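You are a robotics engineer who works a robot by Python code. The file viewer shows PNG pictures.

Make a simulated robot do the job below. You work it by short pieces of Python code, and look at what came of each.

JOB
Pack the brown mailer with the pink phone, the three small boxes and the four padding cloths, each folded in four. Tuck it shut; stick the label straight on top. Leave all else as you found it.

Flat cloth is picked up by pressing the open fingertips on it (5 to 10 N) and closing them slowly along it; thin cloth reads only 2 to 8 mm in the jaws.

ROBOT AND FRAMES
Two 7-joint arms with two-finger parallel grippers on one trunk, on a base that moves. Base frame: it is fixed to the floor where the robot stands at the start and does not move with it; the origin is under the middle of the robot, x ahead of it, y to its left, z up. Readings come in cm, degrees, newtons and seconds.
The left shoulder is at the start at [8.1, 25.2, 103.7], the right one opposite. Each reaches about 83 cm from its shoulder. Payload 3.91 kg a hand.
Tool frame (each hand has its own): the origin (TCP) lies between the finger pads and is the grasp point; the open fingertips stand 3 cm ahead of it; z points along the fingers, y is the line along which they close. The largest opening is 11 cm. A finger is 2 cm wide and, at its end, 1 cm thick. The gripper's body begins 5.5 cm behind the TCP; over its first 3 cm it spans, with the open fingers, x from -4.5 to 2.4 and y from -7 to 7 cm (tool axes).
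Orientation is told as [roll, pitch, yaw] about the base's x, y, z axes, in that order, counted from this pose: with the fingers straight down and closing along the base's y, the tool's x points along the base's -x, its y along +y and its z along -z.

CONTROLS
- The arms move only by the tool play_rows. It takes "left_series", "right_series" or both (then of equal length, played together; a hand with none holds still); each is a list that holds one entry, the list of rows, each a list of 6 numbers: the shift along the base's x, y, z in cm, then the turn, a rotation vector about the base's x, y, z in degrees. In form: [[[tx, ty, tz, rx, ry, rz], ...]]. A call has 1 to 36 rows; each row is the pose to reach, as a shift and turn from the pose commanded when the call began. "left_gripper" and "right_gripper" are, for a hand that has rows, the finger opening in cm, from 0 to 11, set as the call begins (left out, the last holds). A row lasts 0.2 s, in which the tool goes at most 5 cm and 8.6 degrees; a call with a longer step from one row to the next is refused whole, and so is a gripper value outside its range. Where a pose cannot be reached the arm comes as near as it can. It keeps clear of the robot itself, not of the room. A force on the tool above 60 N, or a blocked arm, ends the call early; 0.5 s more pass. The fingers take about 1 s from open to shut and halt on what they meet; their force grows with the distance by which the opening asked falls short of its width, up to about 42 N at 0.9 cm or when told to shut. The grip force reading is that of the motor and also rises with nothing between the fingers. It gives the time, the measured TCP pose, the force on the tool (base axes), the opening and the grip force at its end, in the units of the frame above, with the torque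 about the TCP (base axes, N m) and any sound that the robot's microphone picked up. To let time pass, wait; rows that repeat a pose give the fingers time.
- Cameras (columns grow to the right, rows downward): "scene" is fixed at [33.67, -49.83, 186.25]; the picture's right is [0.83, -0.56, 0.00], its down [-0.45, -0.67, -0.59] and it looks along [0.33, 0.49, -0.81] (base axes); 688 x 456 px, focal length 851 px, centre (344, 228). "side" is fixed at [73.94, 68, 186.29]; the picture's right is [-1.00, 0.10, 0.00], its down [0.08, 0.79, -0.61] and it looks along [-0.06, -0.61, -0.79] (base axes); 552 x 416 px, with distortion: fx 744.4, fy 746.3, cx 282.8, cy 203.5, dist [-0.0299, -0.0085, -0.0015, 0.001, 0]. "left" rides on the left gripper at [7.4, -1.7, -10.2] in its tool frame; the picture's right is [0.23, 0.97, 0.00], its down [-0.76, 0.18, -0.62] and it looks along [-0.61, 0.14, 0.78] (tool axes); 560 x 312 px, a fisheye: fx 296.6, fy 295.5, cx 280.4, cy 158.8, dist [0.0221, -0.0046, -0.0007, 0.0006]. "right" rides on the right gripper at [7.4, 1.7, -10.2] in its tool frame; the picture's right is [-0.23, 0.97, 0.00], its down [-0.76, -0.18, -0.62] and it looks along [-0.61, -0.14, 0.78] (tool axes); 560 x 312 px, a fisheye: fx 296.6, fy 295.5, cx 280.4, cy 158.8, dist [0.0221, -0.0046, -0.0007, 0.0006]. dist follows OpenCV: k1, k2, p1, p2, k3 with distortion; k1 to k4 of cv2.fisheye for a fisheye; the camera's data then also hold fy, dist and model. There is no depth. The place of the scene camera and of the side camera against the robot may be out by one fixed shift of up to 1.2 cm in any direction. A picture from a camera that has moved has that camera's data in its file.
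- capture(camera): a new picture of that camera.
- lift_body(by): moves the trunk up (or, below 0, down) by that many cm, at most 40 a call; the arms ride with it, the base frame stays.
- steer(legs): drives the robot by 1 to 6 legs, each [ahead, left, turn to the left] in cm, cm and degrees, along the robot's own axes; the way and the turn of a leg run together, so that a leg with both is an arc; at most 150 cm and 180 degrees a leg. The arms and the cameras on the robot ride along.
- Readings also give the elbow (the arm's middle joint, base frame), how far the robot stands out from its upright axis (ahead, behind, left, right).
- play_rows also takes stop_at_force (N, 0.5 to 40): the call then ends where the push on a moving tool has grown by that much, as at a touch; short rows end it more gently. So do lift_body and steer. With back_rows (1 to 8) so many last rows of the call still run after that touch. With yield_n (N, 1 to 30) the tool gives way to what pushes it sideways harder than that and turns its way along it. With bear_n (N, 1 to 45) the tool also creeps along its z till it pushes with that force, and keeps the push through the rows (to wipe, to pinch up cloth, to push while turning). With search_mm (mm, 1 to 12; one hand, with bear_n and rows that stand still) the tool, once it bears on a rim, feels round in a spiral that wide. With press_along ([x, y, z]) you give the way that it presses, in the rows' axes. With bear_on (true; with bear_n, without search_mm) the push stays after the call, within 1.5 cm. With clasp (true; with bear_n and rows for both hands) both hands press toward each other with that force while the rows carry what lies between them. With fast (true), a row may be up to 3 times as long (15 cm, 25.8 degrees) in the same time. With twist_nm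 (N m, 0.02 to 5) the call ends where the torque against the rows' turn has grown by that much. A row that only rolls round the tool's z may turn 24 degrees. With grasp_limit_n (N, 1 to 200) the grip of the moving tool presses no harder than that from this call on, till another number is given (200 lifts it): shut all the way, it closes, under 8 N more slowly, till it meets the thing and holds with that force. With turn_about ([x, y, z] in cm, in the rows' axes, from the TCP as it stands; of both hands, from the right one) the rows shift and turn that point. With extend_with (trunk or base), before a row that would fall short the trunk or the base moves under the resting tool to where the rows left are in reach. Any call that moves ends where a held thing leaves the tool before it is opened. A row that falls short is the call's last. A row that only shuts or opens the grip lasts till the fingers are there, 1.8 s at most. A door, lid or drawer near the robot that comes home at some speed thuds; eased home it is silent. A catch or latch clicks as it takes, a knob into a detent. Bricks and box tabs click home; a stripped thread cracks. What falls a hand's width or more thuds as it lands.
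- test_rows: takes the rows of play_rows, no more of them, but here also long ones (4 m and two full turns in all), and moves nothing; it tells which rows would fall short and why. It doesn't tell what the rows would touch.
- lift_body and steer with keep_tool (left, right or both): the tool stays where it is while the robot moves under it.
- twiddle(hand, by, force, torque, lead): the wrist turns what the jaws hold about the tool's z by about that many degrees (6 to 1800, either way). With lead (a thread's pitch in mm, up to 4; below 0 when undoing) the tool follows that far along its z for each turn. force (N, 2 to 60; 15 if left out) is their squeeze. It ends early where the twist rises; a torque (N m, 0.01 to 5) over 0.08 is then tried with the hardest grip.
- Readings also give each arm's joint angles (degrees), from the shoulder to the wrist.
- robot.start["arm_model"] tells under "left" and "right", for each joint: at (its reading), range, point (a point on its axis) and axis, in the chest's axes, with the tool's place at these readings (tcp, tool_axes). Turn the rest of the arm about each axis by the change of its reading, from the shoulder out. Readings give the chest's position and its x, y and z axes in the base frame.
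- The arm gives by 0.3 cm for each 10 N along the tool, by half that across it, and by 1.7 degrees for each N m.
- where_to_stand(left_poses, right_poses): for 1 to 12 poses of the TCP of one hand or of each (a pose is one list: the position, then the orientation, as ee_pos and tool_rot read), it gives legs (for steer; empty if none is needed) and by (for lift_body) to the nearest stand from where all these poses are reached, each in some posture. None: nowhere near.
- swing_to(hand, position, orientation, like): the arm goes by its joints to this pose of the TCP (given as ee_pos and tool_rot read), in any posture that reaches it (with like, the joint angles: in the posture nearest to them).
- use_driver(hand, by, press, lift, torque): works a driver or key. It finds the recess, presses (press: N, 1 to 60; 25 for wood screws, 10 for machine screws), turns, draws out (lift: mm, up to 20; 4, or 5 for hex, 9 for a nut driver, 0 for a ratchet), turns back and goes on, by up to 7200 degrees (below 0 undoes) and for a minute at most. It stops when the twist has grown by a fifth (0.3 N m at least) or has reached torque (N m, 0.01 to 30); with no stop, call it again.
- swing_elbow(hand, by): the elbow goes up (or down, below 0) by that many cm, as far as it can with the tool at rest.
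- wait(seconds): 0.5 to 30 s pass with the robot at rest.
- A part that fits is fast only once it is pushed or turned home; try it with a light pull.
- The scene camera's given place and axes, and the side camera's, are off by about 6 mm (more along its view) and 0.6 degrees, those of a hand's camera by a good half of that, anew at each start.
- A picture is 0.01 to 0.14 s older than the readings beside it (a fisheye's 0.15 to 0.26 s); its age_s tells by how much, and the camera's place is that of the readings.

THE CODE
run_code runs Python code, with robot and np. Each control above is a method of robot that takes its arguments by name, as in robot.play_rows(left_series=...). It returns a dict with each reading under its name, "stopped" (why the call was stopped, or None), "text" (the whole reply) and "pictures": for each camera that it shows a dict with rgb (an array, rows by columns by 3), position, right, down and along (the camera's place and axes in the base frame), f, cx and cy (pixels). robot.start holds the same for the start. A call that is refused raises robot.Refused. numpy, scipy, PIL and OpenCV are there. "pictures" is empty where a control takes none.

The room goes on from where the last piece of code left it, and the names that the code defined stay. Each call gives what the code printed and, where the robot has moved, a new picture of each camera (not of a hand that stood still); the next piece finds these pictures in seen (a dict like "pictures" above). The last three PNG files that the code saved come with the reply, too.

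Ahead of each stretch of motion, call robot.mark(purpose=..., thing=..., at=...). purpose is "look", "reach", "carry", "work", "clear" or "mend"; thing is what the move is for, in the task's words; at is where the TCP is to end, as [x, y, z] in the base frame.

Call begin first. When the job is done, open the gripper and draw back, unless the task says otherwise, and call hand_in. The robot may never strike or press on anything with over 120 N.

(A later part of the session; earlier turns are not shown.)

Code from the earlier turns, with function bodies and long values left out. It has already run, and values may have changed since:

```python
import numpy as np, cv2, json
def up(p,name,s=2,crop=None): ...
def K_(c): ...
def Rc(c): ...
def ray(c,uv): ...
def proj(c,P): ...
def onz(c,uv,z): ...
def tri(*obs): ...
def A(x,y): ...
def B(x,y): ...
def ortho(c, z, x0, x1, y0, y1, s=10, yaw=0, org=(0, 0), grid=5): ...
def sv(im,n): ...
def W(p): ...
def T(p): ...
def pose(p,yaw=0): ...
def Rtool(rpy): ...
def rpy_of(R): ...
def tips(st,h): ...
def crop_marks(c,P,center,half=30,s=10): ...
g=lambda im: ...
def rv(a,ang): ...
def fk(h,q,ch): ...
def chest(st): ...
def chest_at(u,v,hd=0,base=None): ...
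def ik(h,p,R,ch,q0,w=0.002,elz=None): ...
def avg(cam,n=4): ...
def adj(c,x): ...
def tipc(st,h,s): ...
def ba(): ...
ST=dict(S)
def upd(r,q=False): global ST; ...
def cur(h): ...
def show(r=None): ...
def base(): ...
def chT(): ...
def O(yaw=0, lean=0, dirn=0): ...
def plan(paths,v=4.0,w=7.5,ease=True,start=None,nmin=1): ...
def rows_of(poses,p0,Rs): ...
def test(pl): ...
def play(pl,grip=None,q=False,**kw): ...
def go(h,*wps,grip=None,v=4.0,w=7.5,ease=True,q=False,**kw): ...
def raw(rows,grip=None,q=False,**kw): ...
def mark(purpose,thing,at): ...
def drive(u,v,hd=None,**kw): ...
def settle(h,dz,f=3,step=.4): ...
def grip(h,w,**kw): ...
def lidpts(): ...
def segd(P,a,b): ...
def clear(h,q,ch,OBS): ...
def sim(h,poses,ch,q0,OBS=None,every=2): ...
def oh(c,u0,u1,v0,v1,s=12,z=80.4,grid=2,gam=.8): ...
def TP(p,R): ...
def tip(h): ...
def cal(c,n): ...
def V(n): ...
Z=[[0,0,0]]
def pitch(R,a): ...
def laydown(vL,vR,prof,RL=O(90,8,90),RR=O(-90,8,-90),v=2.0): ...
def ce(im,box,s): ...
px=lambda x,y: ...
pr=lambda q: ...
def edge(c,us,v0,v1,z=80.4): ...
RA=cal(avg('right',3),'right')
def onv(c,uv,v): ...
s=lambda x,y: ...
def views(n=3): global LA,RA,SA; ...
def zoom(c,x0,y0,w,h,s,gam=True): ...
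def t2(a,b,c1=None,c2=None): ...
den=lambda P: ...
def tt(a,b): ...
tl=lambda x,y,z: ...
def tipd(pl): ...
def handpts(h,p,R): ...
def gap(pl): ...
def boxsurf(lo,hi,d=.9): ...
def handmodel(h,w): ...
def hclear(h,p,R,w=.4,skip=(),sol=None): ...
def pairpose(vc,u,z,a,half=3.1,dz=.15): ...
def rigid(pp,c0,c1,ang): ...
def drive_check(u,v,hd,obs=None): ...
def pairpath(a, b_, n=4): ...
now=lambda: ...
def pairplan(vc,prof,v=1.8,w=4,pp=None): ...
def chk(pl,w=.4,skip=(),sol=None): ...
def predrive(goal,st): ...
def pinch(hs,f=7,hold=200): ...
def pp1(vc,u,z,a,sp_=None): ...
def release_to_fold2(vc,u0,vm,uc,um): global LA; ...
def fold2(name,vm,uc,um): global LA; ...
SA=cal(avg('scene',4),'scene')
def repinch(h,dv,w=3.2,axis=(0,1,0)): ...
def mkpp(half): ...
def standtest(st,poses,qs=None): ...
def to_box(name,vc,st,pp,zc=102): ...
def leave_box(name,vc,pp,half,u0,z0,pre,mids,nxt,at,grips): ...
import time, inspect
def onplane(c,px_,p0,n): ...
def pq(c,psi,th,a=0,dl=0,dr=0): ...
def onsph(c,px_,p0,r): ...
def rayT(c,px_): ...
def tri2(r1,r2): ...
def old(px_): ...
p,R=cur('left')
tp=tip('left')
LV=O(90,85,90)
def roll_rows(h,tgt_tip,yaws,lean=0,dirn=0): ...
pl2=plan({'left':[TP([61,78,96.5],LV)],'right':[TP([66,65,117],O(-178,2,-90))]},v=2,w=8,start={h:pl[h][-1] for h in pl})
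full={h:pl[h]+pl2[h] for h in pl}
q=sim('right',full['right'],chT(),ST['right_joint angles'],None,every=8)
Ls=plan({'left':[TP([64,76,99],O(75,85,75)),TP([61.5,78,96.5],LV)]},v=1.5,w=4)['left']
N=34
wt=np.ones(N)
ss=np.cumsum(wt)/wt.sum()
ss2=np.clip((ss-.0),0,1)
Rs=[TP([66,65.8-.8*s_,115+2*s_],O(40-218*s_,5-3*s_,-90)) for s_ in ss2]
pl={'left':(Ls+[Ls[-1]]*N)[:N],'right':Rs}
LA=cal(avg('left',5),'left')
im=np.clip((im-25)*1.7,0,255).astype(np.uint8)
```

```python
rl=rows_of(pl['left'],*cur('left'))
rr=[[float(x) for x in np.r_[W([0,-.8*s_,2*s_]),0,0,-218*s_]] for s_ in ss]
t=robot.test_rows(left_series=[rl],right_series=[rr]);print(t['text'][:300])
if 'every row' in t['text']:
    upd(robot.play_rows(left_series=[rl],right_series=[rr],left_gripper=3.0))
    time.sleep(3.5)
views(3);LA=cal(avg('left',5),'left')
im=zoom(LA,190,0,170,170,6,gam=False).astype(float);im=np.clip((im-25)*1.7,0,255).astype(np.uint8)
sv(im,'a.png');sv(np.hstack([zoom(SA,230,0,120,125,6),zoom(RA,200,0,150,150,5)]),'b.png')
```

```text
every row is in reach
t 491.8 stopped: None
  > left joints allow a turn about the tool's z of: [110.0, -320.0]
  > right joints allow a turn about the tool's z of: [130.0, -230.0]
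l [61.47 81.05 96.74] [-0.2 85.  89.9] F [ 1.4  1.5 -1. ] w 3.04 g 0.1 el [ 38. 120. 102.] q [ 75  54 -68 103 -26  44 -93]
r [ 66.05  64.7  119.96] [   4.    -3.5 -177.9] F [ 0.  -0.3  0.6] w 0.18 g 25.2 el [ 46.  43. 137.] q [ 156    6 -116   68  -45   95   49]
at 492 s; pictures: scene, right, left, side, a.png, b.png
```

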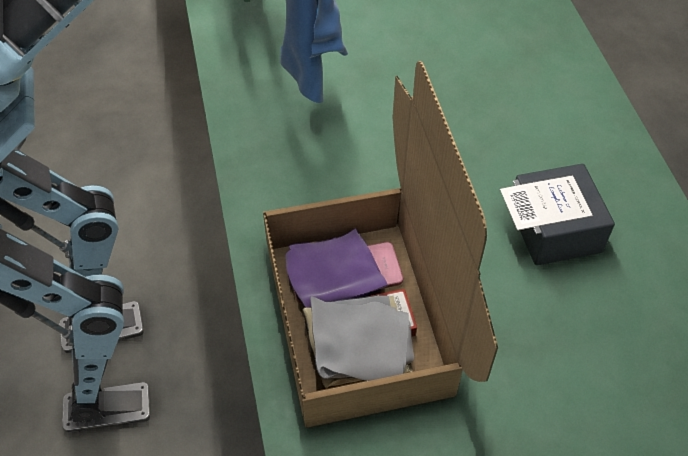

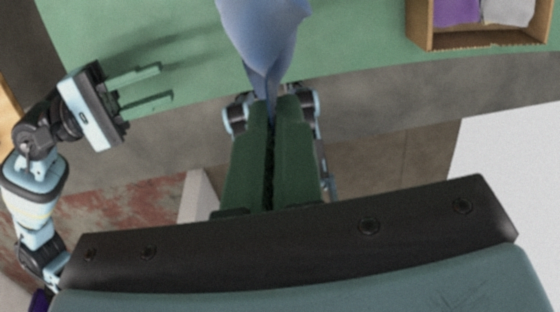

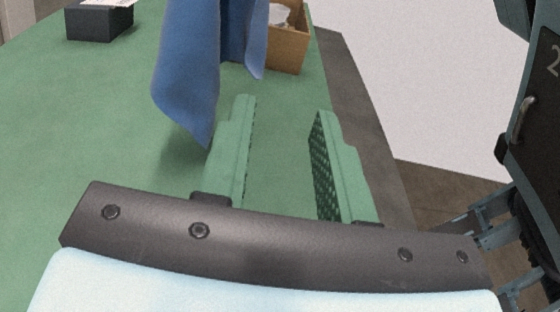

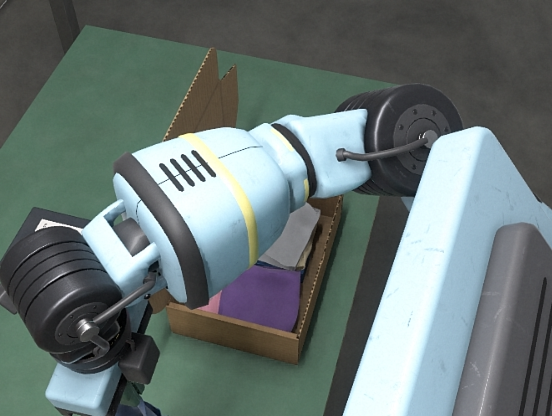

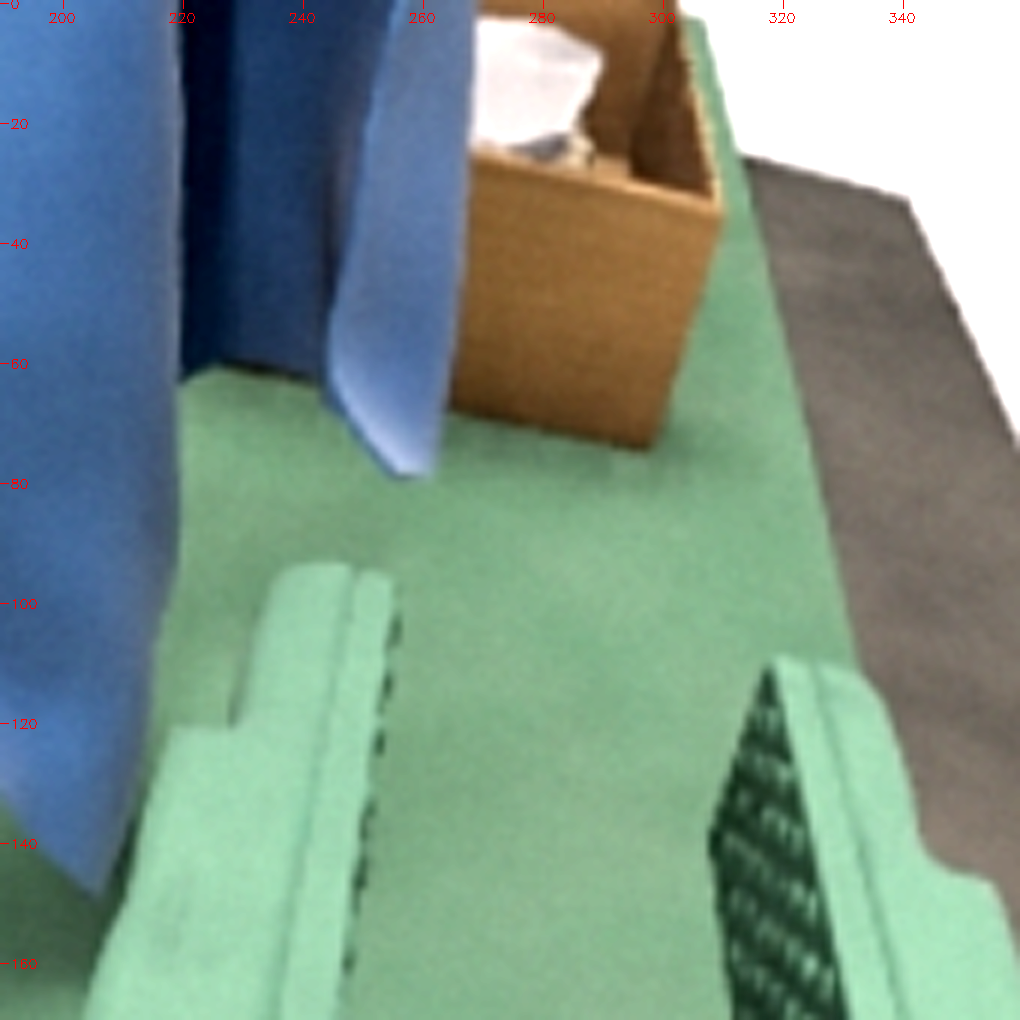

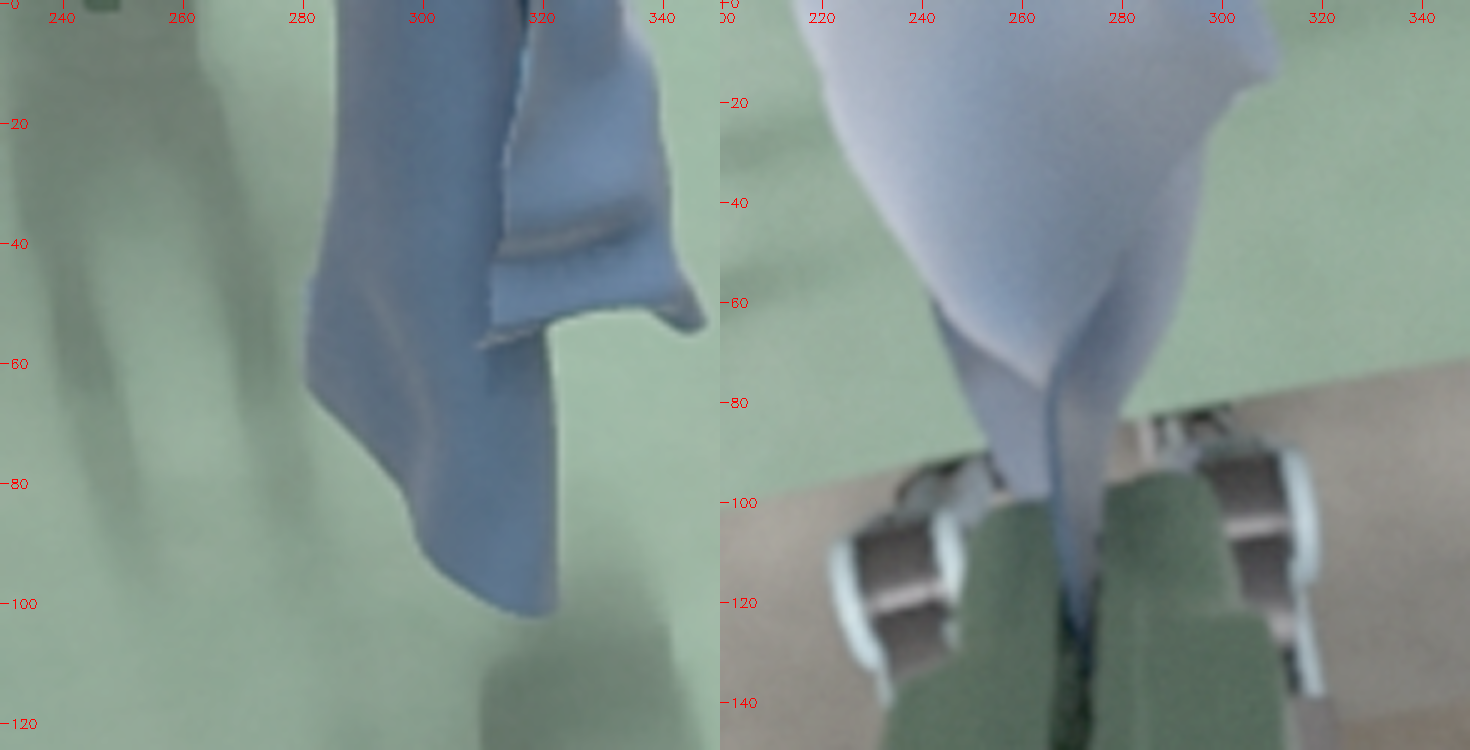

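```python
tr=tip('right');o,d=rayT(LA,(257,79))
for v_ in(64,66,68,70,72): P=o+d*(v_-o[1])/d[1];print(P,round(np.linalg.norm(P-tr),1),proj(SA,W(P)).round())
LA0=LA
pl=plan({'left':[TP([63.2,72.3,95.5],LV)]},v=1.3,w=4)
mark('reach','blue cloth',TP([63.2,66,95.3],LV)[0])
if 'every row' in test(pl): play(pl,q=True)
views(3);LA=cal(avg('left',5),'left')
im=zoom(LA,200,20,170,170,6,gam=False).astype(float);im=np.clip((im-15)*1.7,0,255).astype(np.uint8)
sv(im,'a.png')
```

```text
[63.21 64.   90.84] 26.3 [287.  79.]
[63.2 66.  91.9] 25.3 [284.  66.]
[63.19 68.   92.95] 24.4 [281.  52.]
[63.18 70.   94.01] 23.8 [279.  39.]
[63.18 72.   95.07] 23.3 [276.  26.]
7 rows: every row is in reach
at 494 s; pictures: scene, left, side, a.png
```

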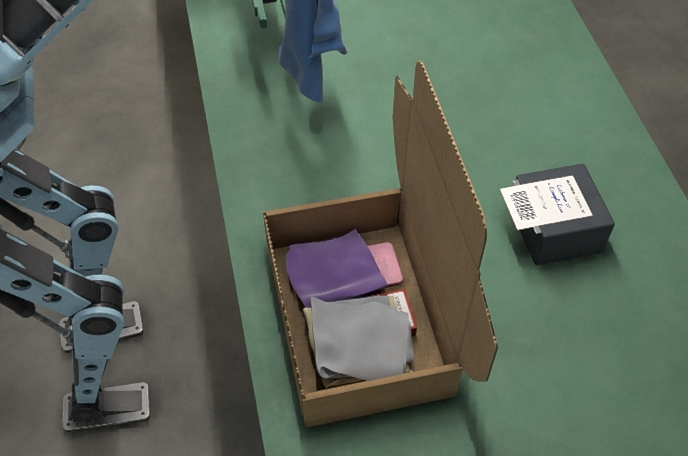

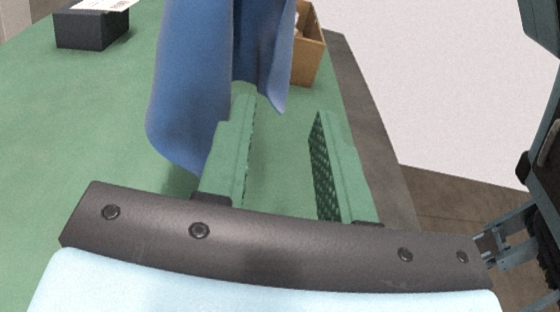

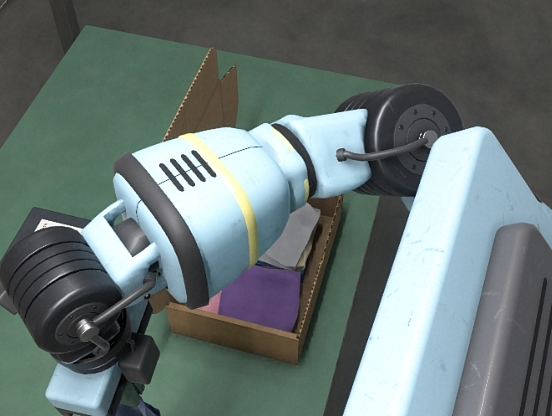

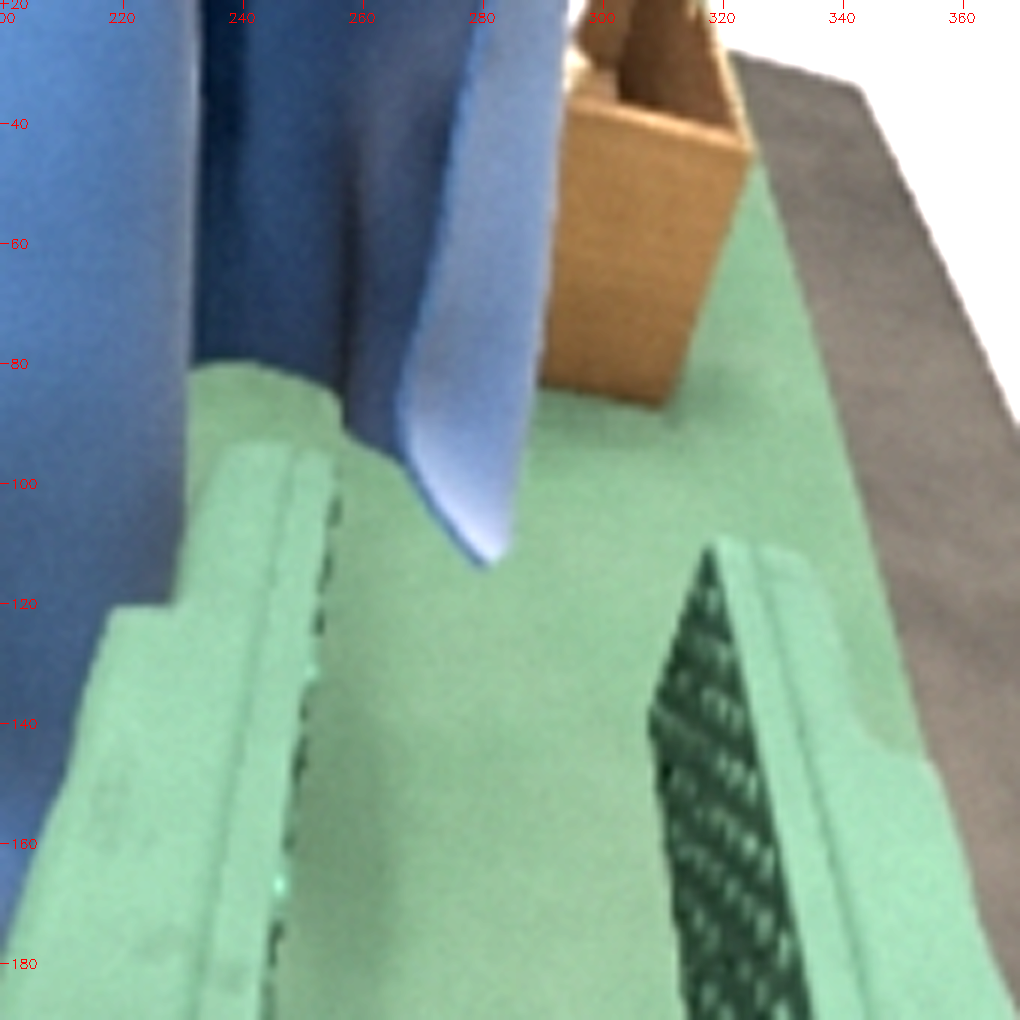

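```python
tp=tip('left');p,R=cur('left')
for n,a,b_ in(('C',(256.5,79),(281,114.5)),('kink',(244.5,60),(266,89))):
    P,e=t2(a,b_,LA0,LA);print(n,P,e,'tool rel tip',(R.T@(P-tp)).round(1),round(np.linalg.norm(P-tr),1),proj(SA,W(P)).round())
```

```text
C [63.1 70.3 94.2] 0.1 tool rel tip [-1.2  0.1  2. ] 23.7 [278.  37.]
kink [64.3 69.6 95.3] 0.12 tool rel tip [-0.  -1.1  2.6] 22.3 [286.  33.]
at 494 s; pictures: none, as the robot has not moved
```

```python
pl=plan({'left':[TP([63.45,67.6,94.9],LV)]},v=1.0,w=4)
LA0=LA
if 'every row' in test(pl): play(pl,q=True)
LA=cal(avg('left',4),'left')
im=zoom(LA,200,40,170,170,6,gam=False).astype(float);im=np.clip((im-15)*1.7,0,255).astype(np.uint8)
sv(im,'a.png');print(proj(LA,W([63.1,70.3,94.2])),proj(LA,W([64.3,69.6,95.3])))
```

```text
7 rows: every row is in reach
[287.35 163.07] [267.09 130.07]
at 496 s; pictures: scene, left, side, a.png
```

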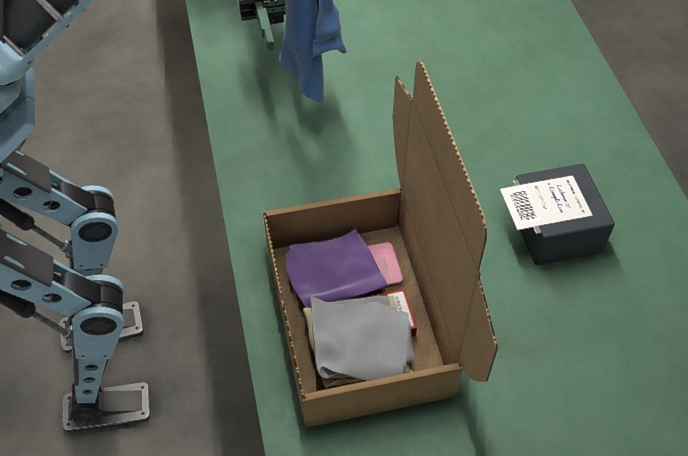

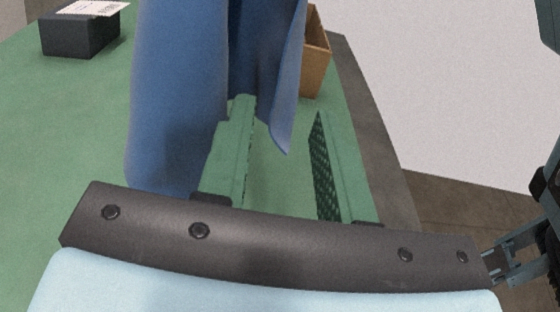

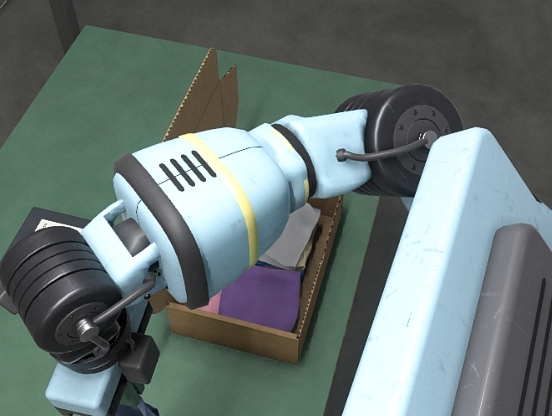

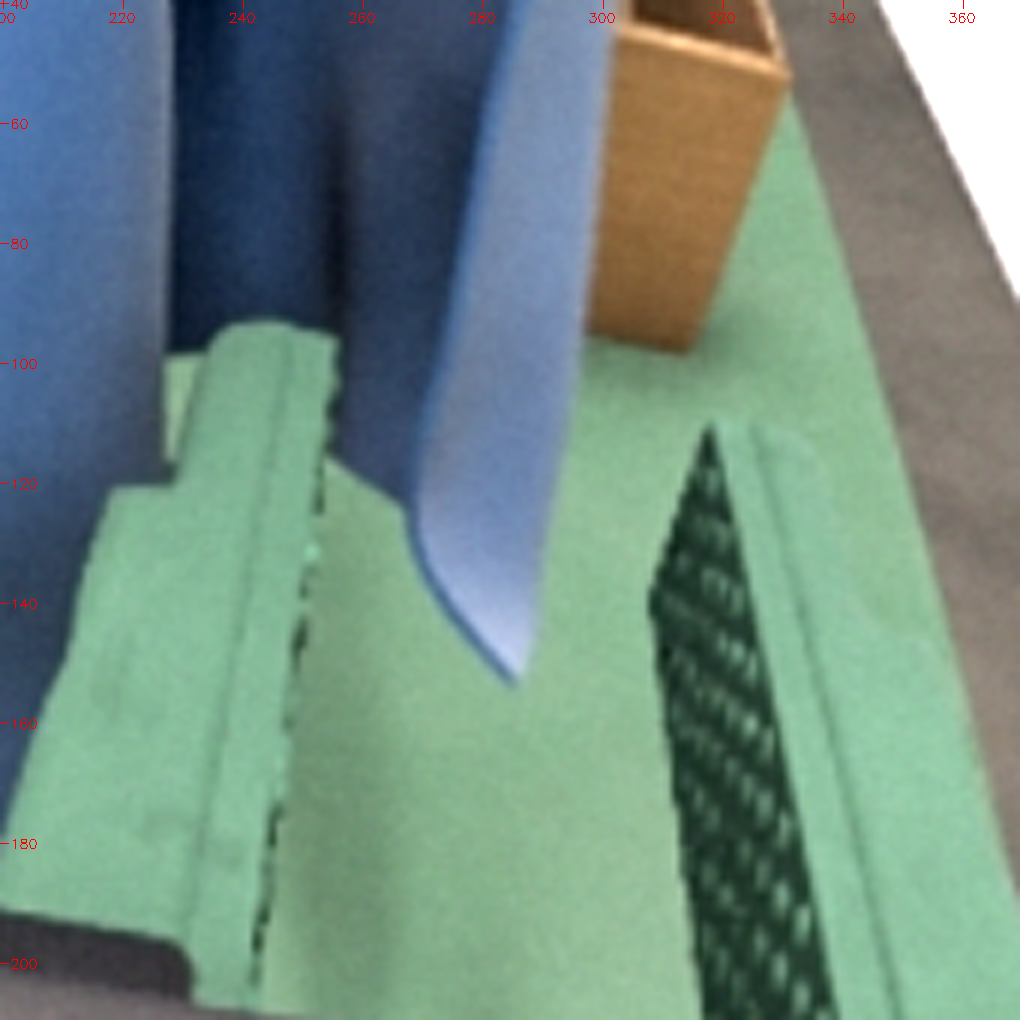

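```python
mark('work','blue cloth',TP([66,83,108],O(90,10,90))[0])
raw({'left':[[0,-.5,0]]},q=True)
raw({'left':Z},grip={'left':0},grasp_limit_n=20,q=True);raw({'left':Z},q=True);print(ST['left_width'],ST['left_grip_force'])
a,b_=tip('left'),tip('right');d0=np.linalg.norm(a-b_);print(a,b_,d0)
if .12<ST['left_width']<.3:
    c0=(a+b_)/2;e0=(a-b_)/d0;Lw=[];Rw=[]
    for s_ in(.25,.5,.75,1):
        c=c0+(np.array([66,72,108.])-c0)*s_;ang=np.arccos(e0[2])+(np.pi/2-np.arccos(e0[2]))*s_
        hz=np.array([e0[0]*(1-s_)**2,np.sin(ang),0]);e=np.array([hz[0],np.sqrt(np.sin(ang)**2-hz[0]**2),np.cos(ang)]);d=22.0+(d0-22.0)*(1-s_)**2
        Lw.append(TP(c+e*d/2,O(90,85-75*s_,90)));Rw.append(TP(c-e*d/2,O(-178-87*s_,4+36*s_,-90)))
    pl=plan({'left':Lw,'right':Rw},v=2,w=6)
    chk(pl);print(min(gap(pl)),min(tipd(pl)),max(tipd(pl)))
    if 'every row' in test(pl) and min(gap(pl))>2: play(pl)
views(3);LA=cal(avg('left',3),'left')
sv(zoom(SA,200,0,150,150,6),'a.png')
```

```text
0.18 21.5
[63.47 67.12 94.82] [ 65.88  64.48 117.  ] 22.465589406336107
left min clearance (11.1, 'table') row 0 of 19 last (27.6, 'table')
right min clearance (8.5, 'lid') row 13 of 19 last (9.8, 'wings')
17.6 22.0 22.4
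19 rows: every row is in reach
t 503.0 stopped: None
  > left joints allow a turn about the tool's z of: [140.0, -230.0]
  > right joints allow a turn about the tool's z of: [70.0, -310.0]
l [ 66.03  83.51 110.97] [-0.2  9.8 90.3] F [ 0.1  0.8 -0.6] w 0.18 g 21.5 el [ 47. 111. 129.] q [ 144   34 -107   94  -60   80  -34]
r [ 65.92  59.07 110.24] [ -4.4 -39.4  96.6] F [ 0.   1.1 -0.4] w 0.18 g 25.3 el [ 44.  25. 129.] q [ 147   40 -119   98  -36   52  122]
at 503 s; pictures: scene, right, left, side, a.png
```

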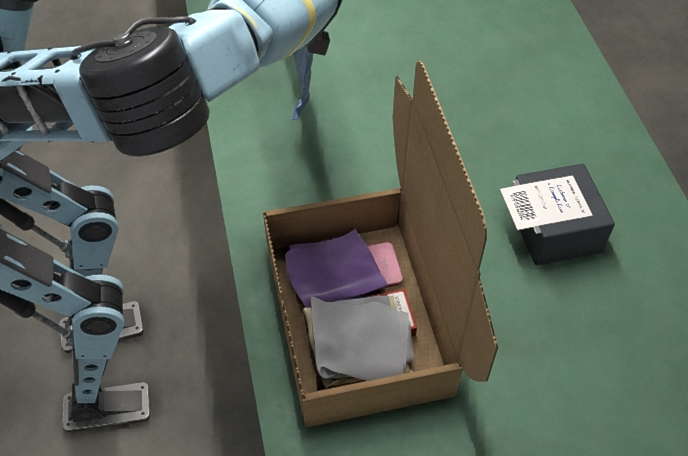

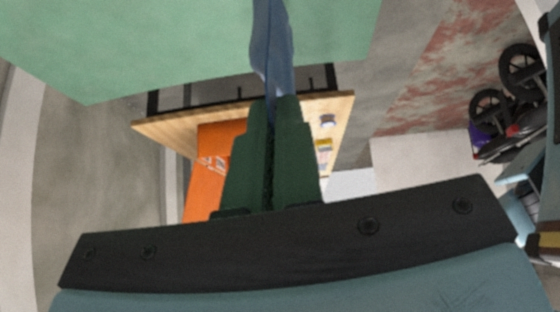

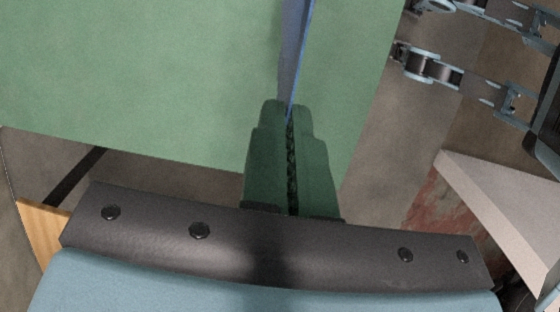

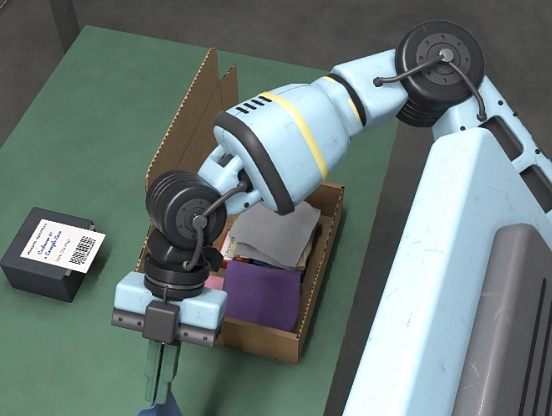

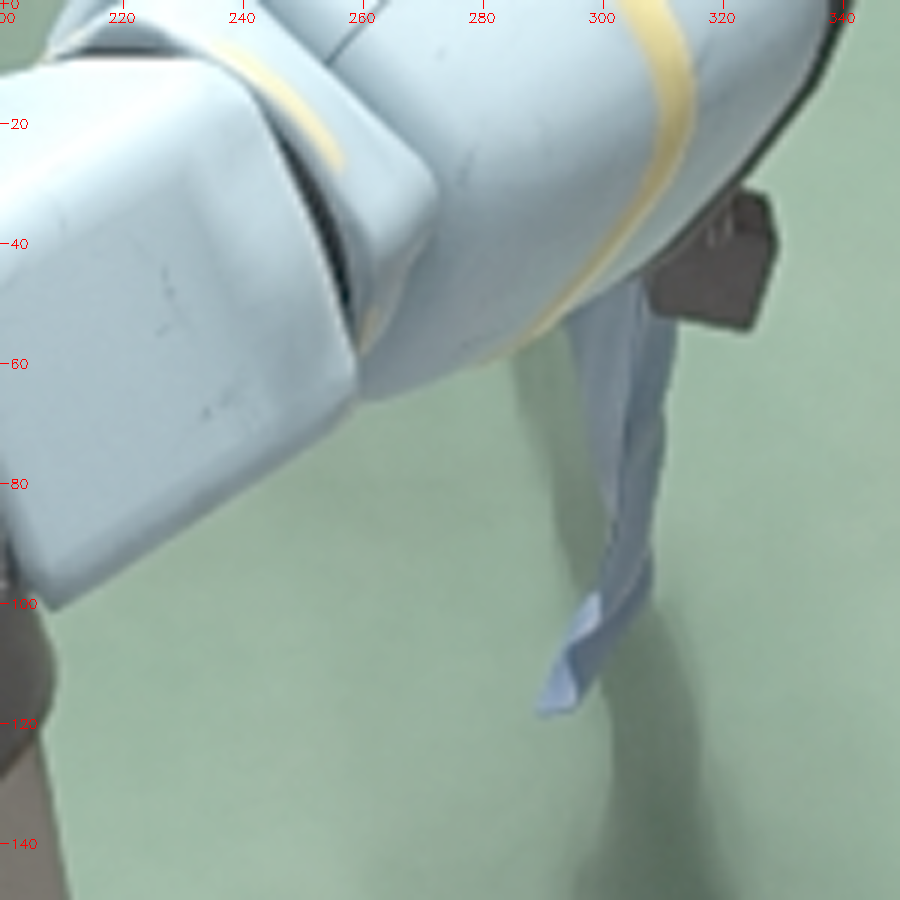

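```python
def pb(vc,u,z,a,lr=38,du=0,s=22.0):
    return {'left':TP([u,vc+s/2,z],pitch(O(90,10,90),a)),'right':TP([u+du,vc-s/2,z],pitch(O(95,lr,-90),a))}
print(onv(SA,(289,118),59.8))
pl=pairplan(76.5,[(70.5,105.5,-8),(70.8,102,-10),(68.5,100.6,-12),(63.8,99.8,-13),(59.5,96,-12),(56,91.7,-8)],v=1.8,w=4,pp=pb)
chk(pl)
if 'every row' in test(pl): play(pl)
views(3);LA=cal(avg('left',3),'left')
sv(np.hstack([oh(SA,50,76,58,94,20,z=80.5,gam=1),oh(LA,50,76,58,94,20,z=80.5,gam=1)]),'a.png')
```

```text
[62.57 59.8  86.4 ]
left min clearance (11.1, 'table') row 17 of 18 last (11.1, 'table')
right min clearance (5.6, 'wings') row 5 of 18 last (10.7, 'table')
18 rows: every row is in reach
t 507.8 stopped: None
  > left joints allow a turn about the tool's z of: [150.0, -180.0]
  > right joints allow a turn about the tool's z of: [30.0, -350.0]
l [55.57 87.97 94.65] [-8.  10.2 88.6] F [ 0.4 -0.  -0.4] w 0.18 g 20.8 el [ 43. 119. 123.] q [ 137   51 -120  130  -93   60  -13]
r [55.7  63.61 94.08] [-13.7 -37.  102.6] F [ 0.5  1.5 -0.1] w 0.18 g 25.6 el [ 47.  32. 132.] q [ 151   24 -147  126  -67    2  149]
at 508 s; pictures: scene, right, left, side, a.png
```

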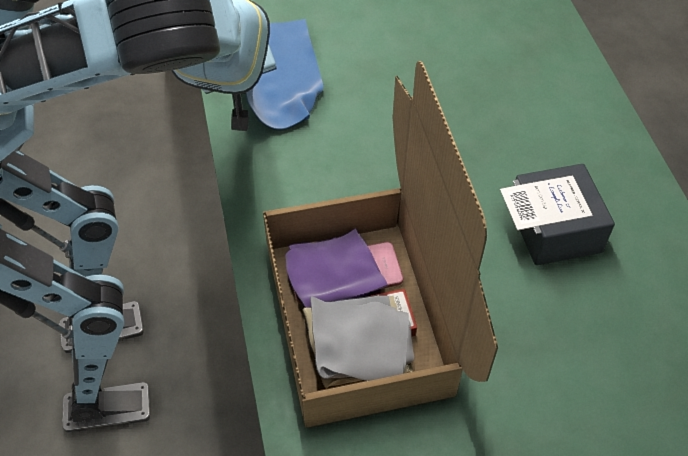

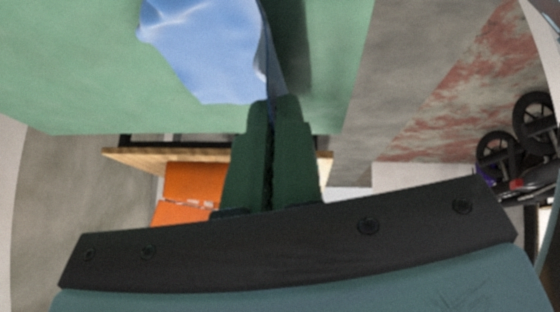

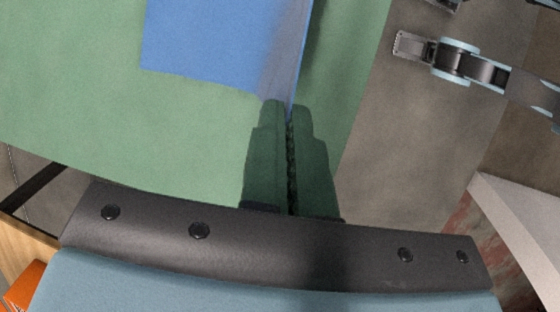

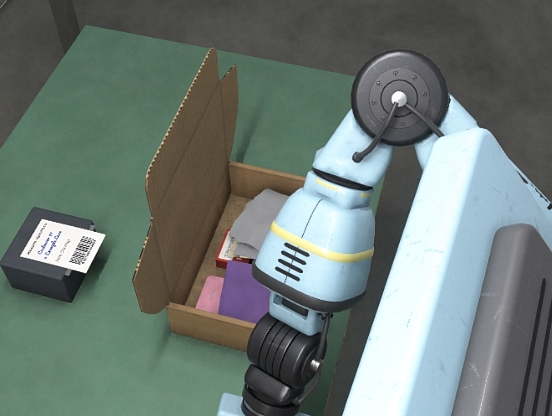

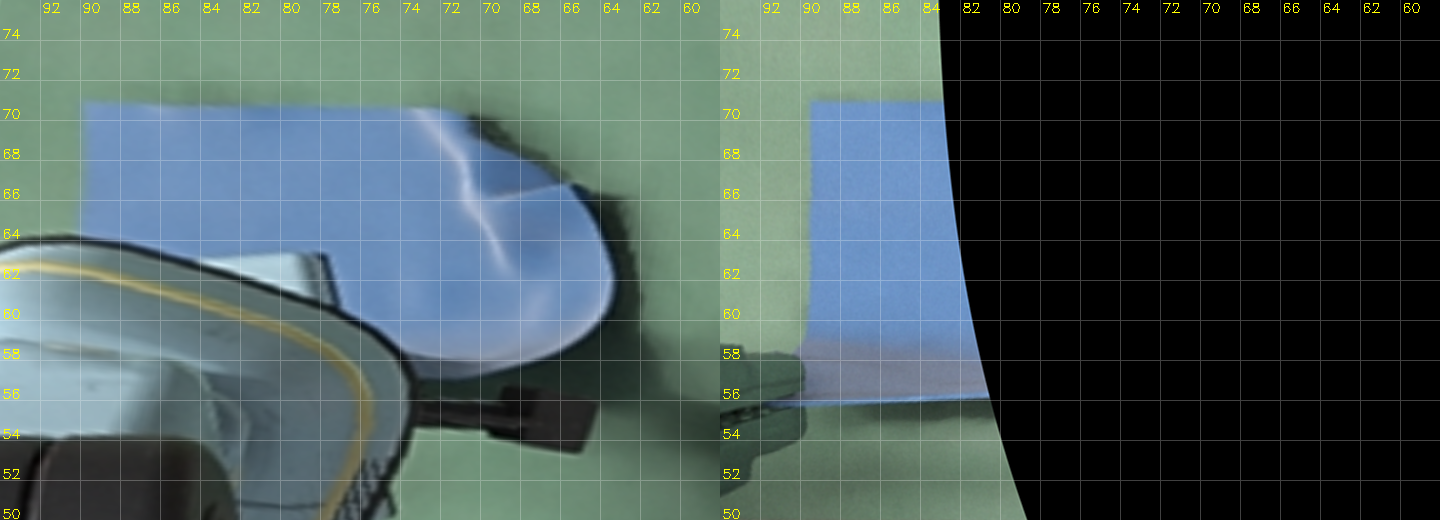

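```python
mark('mend','blue cloth',pb(76.5,70,91.5,-12)['right'][0])
pl=pairplan(76.5,[(58,97,-6),(60.5,104,-4),(58.5,106.3,-2),(56.3,105.6,0)],v=1.8,w=4,pp=lambda vc,u,z,a:pb(vc,u,z,a,lr=34))
chk(pl)
if 'every row' in test(pl): play(pl,q=True)
time.sleep(2)
views(3);LA=cal(avg('left',3),'left')
sv(zoom(SA,200,20,130,130,7),'a.png');show()
```

```text
left min clearance (11.9, 'table') row 0 of 12 last (25.2, 'table')
right min clearance (11.5, 'table') row 0 of 12 last (17.9, 'wings')
12 rows: every row is in reach
l [ 56.3   88.06 108.54] [-0.2  9.8 89.9] F [ 0.6  0.3 -0.5] w 0.18 g 20.9 el [ 41. 118. 128.] q [ 150   49 -110  119  -63   77  -26]
r [ 56.33  63.87 108.06] [ -3.5 -33.6  95.9] F [ 0.1  1.1 -0.2] w 0.18 g 25.6 el [ 43.  27. 132.] q [ 154   36 -121  119  -47   41  145]
at 513 s; pictures: scene, right, left, side, a.png
```

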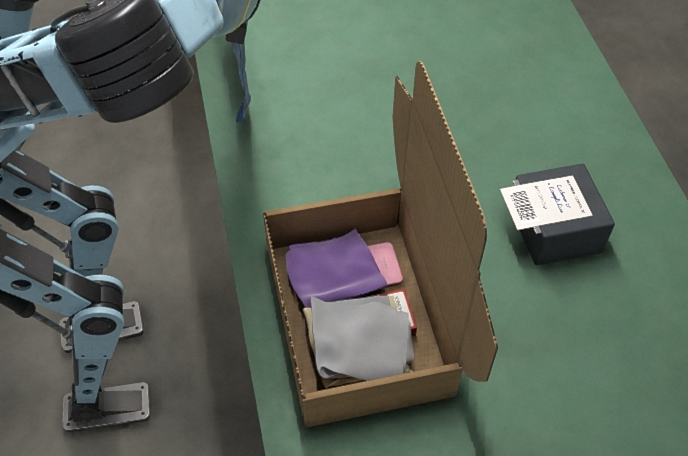

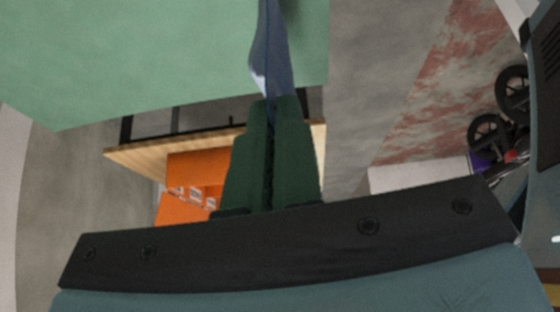

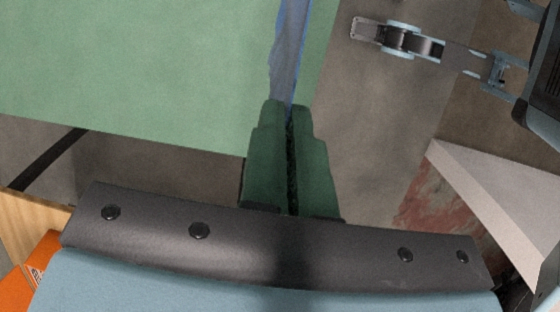

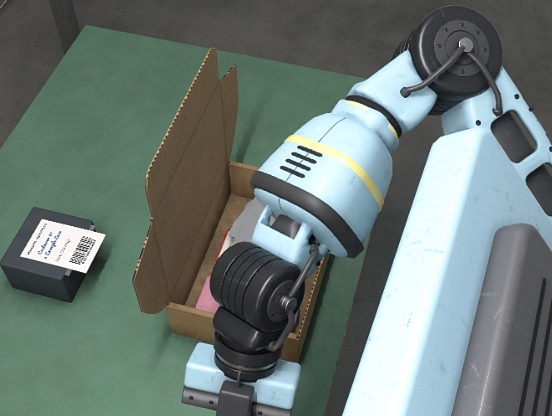

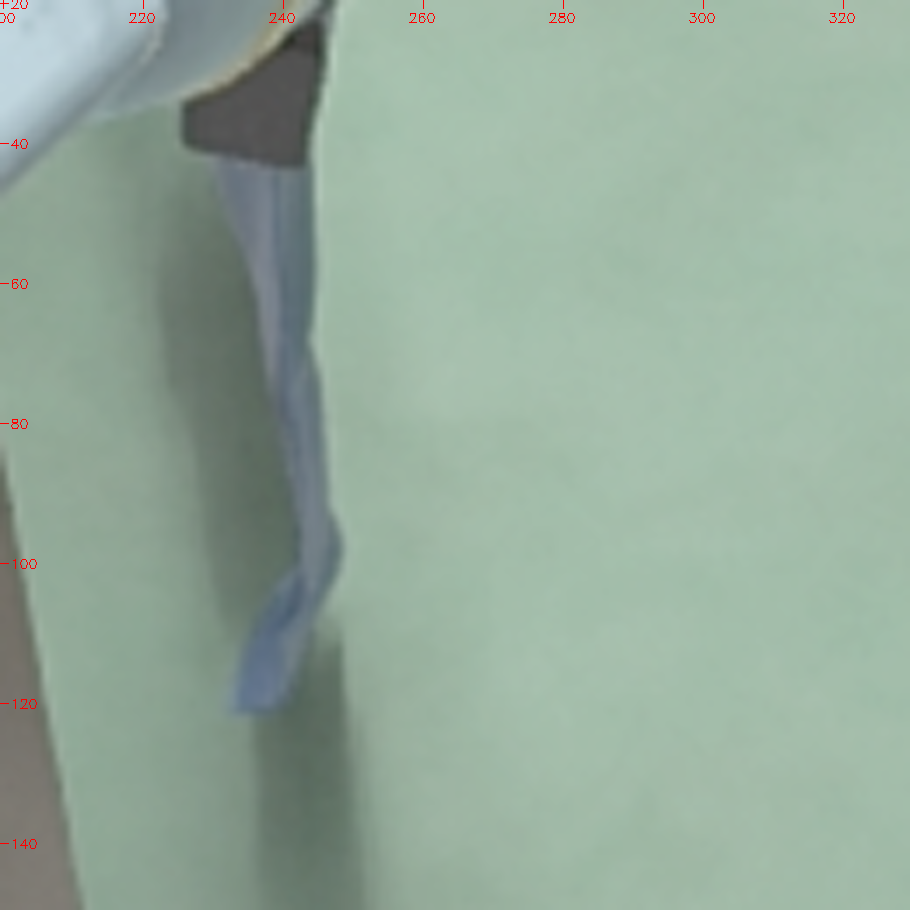

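```python
pb2=lambda vc,u,z,a:pb(vc,u,z,a,lr=34)
mark('work','blue cloth',pb2(76.5,70,91.5,-10)['right'][0])
pl=pairplan(76.5,[(55.8,102.2,0),(58.6,100.3,0),(63,98.2,-3),(67.3,94.7,-7),(70,91.6,-10)],v=1.8,w=4,pp=pb2)
chk(pl)
if 'every row' in test(pl): play(pl)
views(3);LA=cal(avg('left',3),'left')
sv(np.hstack([oh(SA,50,76,58,94,18,z=80.5,gam=1),oh(LA,50,76,74,94,18,z=80.5,gam=1),oh(RA,50,76,58,94,18,z=80.5,gam=1)]),'a.png')
```

```text
left min clearance (11.0, 'table') row 13 of 14 last (11.0, 'table')
right min clearance (5.9, 'wings') row 13 of 14 last (5.9, 'wings')
14 rows: every row is in reach
t 516.5 stopped: None
  > left joints allow a turn about the tool's z of: [130.0, -210.0]
  > right joints allow a turn about the tool's z of: [80.0, -310.0]
l [69.5  87.99 94.51] [-9.9 10.  88.1] F [ 0.5  0.5 -0.3] w 0.18 g 21.0 el [ 47. 114. 122.] q [ 131   40 -117  100  -82   58  -34]
r [69.54 63.75 94.07] [-15.2 -32.3 102.5] F [-0.1  1.1  0. ] w 0.18 g 25.7 el [ 50.  31. 123.] q [ 132   28 -125   96  -57   30  128]
at 517 s; pictures: scene, right, left, side, a.png
```

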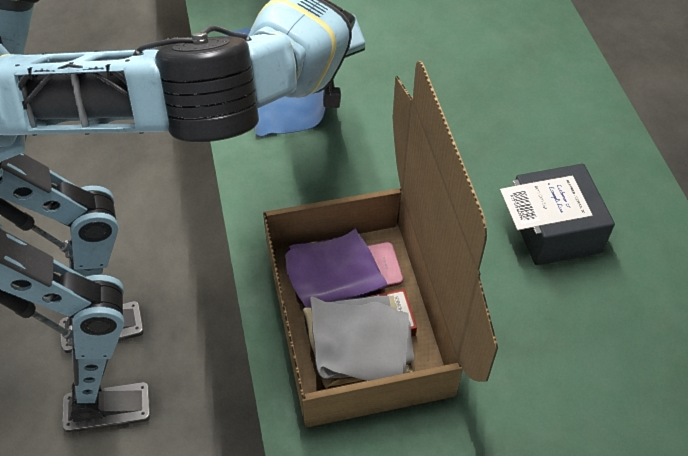

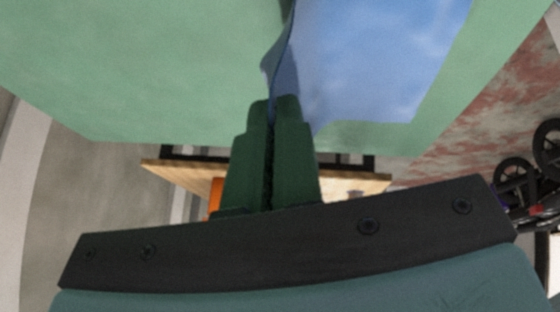

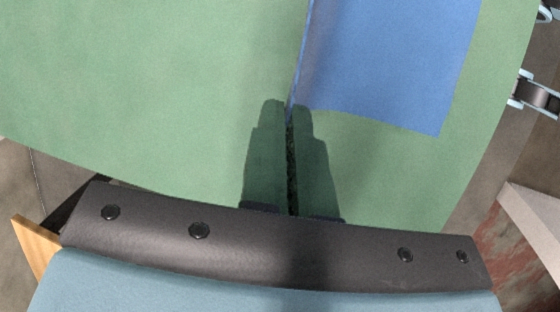

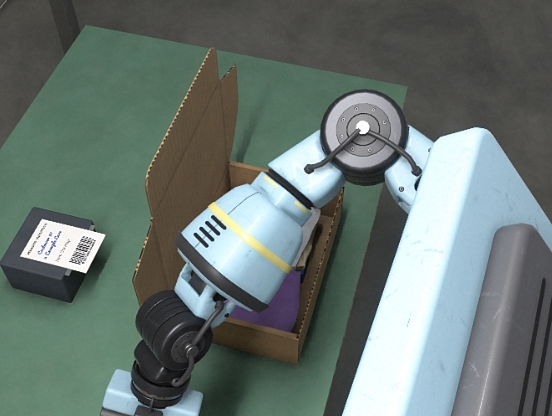

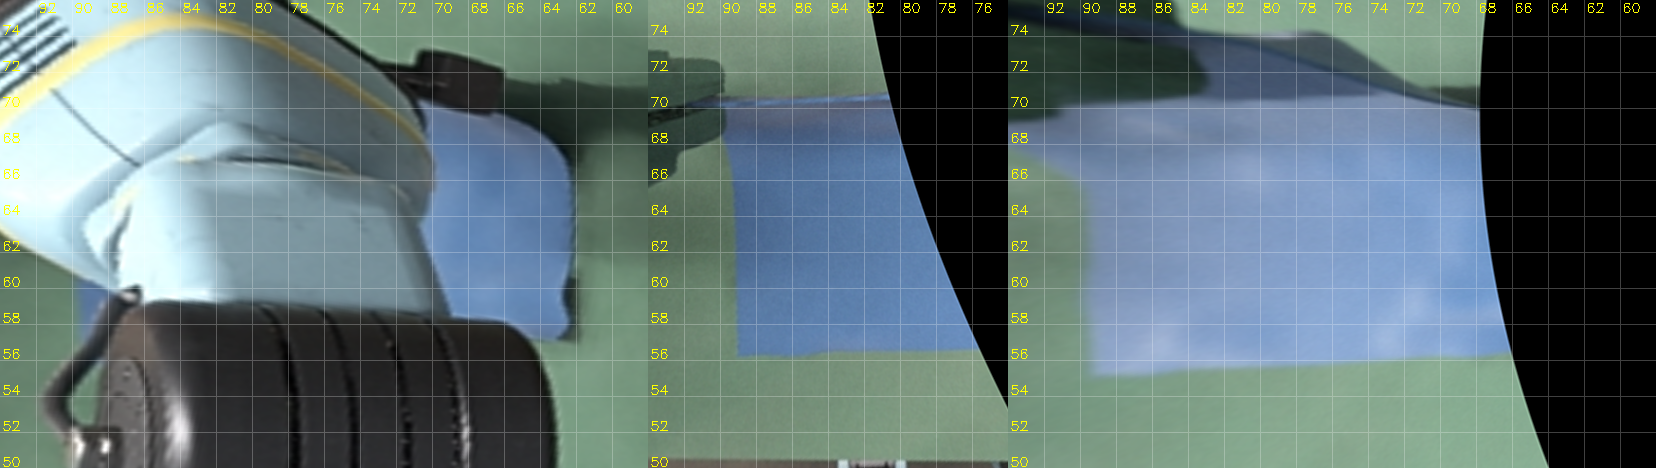

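```python
pb3=lambda vc,u,z,a:pb(vc,u,z,a,lr=33,du=.5,s=22.2)
pl=pairplan(76.5,[(66,90.6,-14),(62.3,87.6,-18),(60,84.4,-21),(59.4,82.3,-22)],v=1.6,w=4,pp=pb3)
chk(pl)
if 'every row' in test(pl): play(pl)
views(3);LA=cal(avg('left',3),'left')
sv(np.hstack([oh(SA,50,76,58,94,18,z=80.5,gam=1),oh(LA,50,76,74,94,18,z=80.5,gam=1)]),'a.png')
```

```text
left min clearance (1.5, 'table') row 11 of 12 last (1.5, 'table')
right min clearance (1.1, 'table') row 11 of 12 last (1.1, 'table')
12 rows: every row is in reach
t 519.6 stopped: None
  > left joints allow a turn about the tool's z of: [190.0, -190.0]
  > right joints allow a turn about the tool's z of: [70.0, -360.0]
l [58.26 88.16 85.07] [-22.1   9.3  86.3] F [ 0.8  0.8 -0.5] w 0.18 g 21.3 el [ 44. 118. 116.] q [ 120   49 -123  128 -131   54    2]
r [58.98 63.84 84.59] [-27.9 -27.9 108.5] F [0.3 1.4 0.1] w 0.18 g 25.5 el [ 46.  25. 108.] q [  98   41 -102  119 -133   42  171]
at 520 s; pictures: scene, right, left, side, a.png
```

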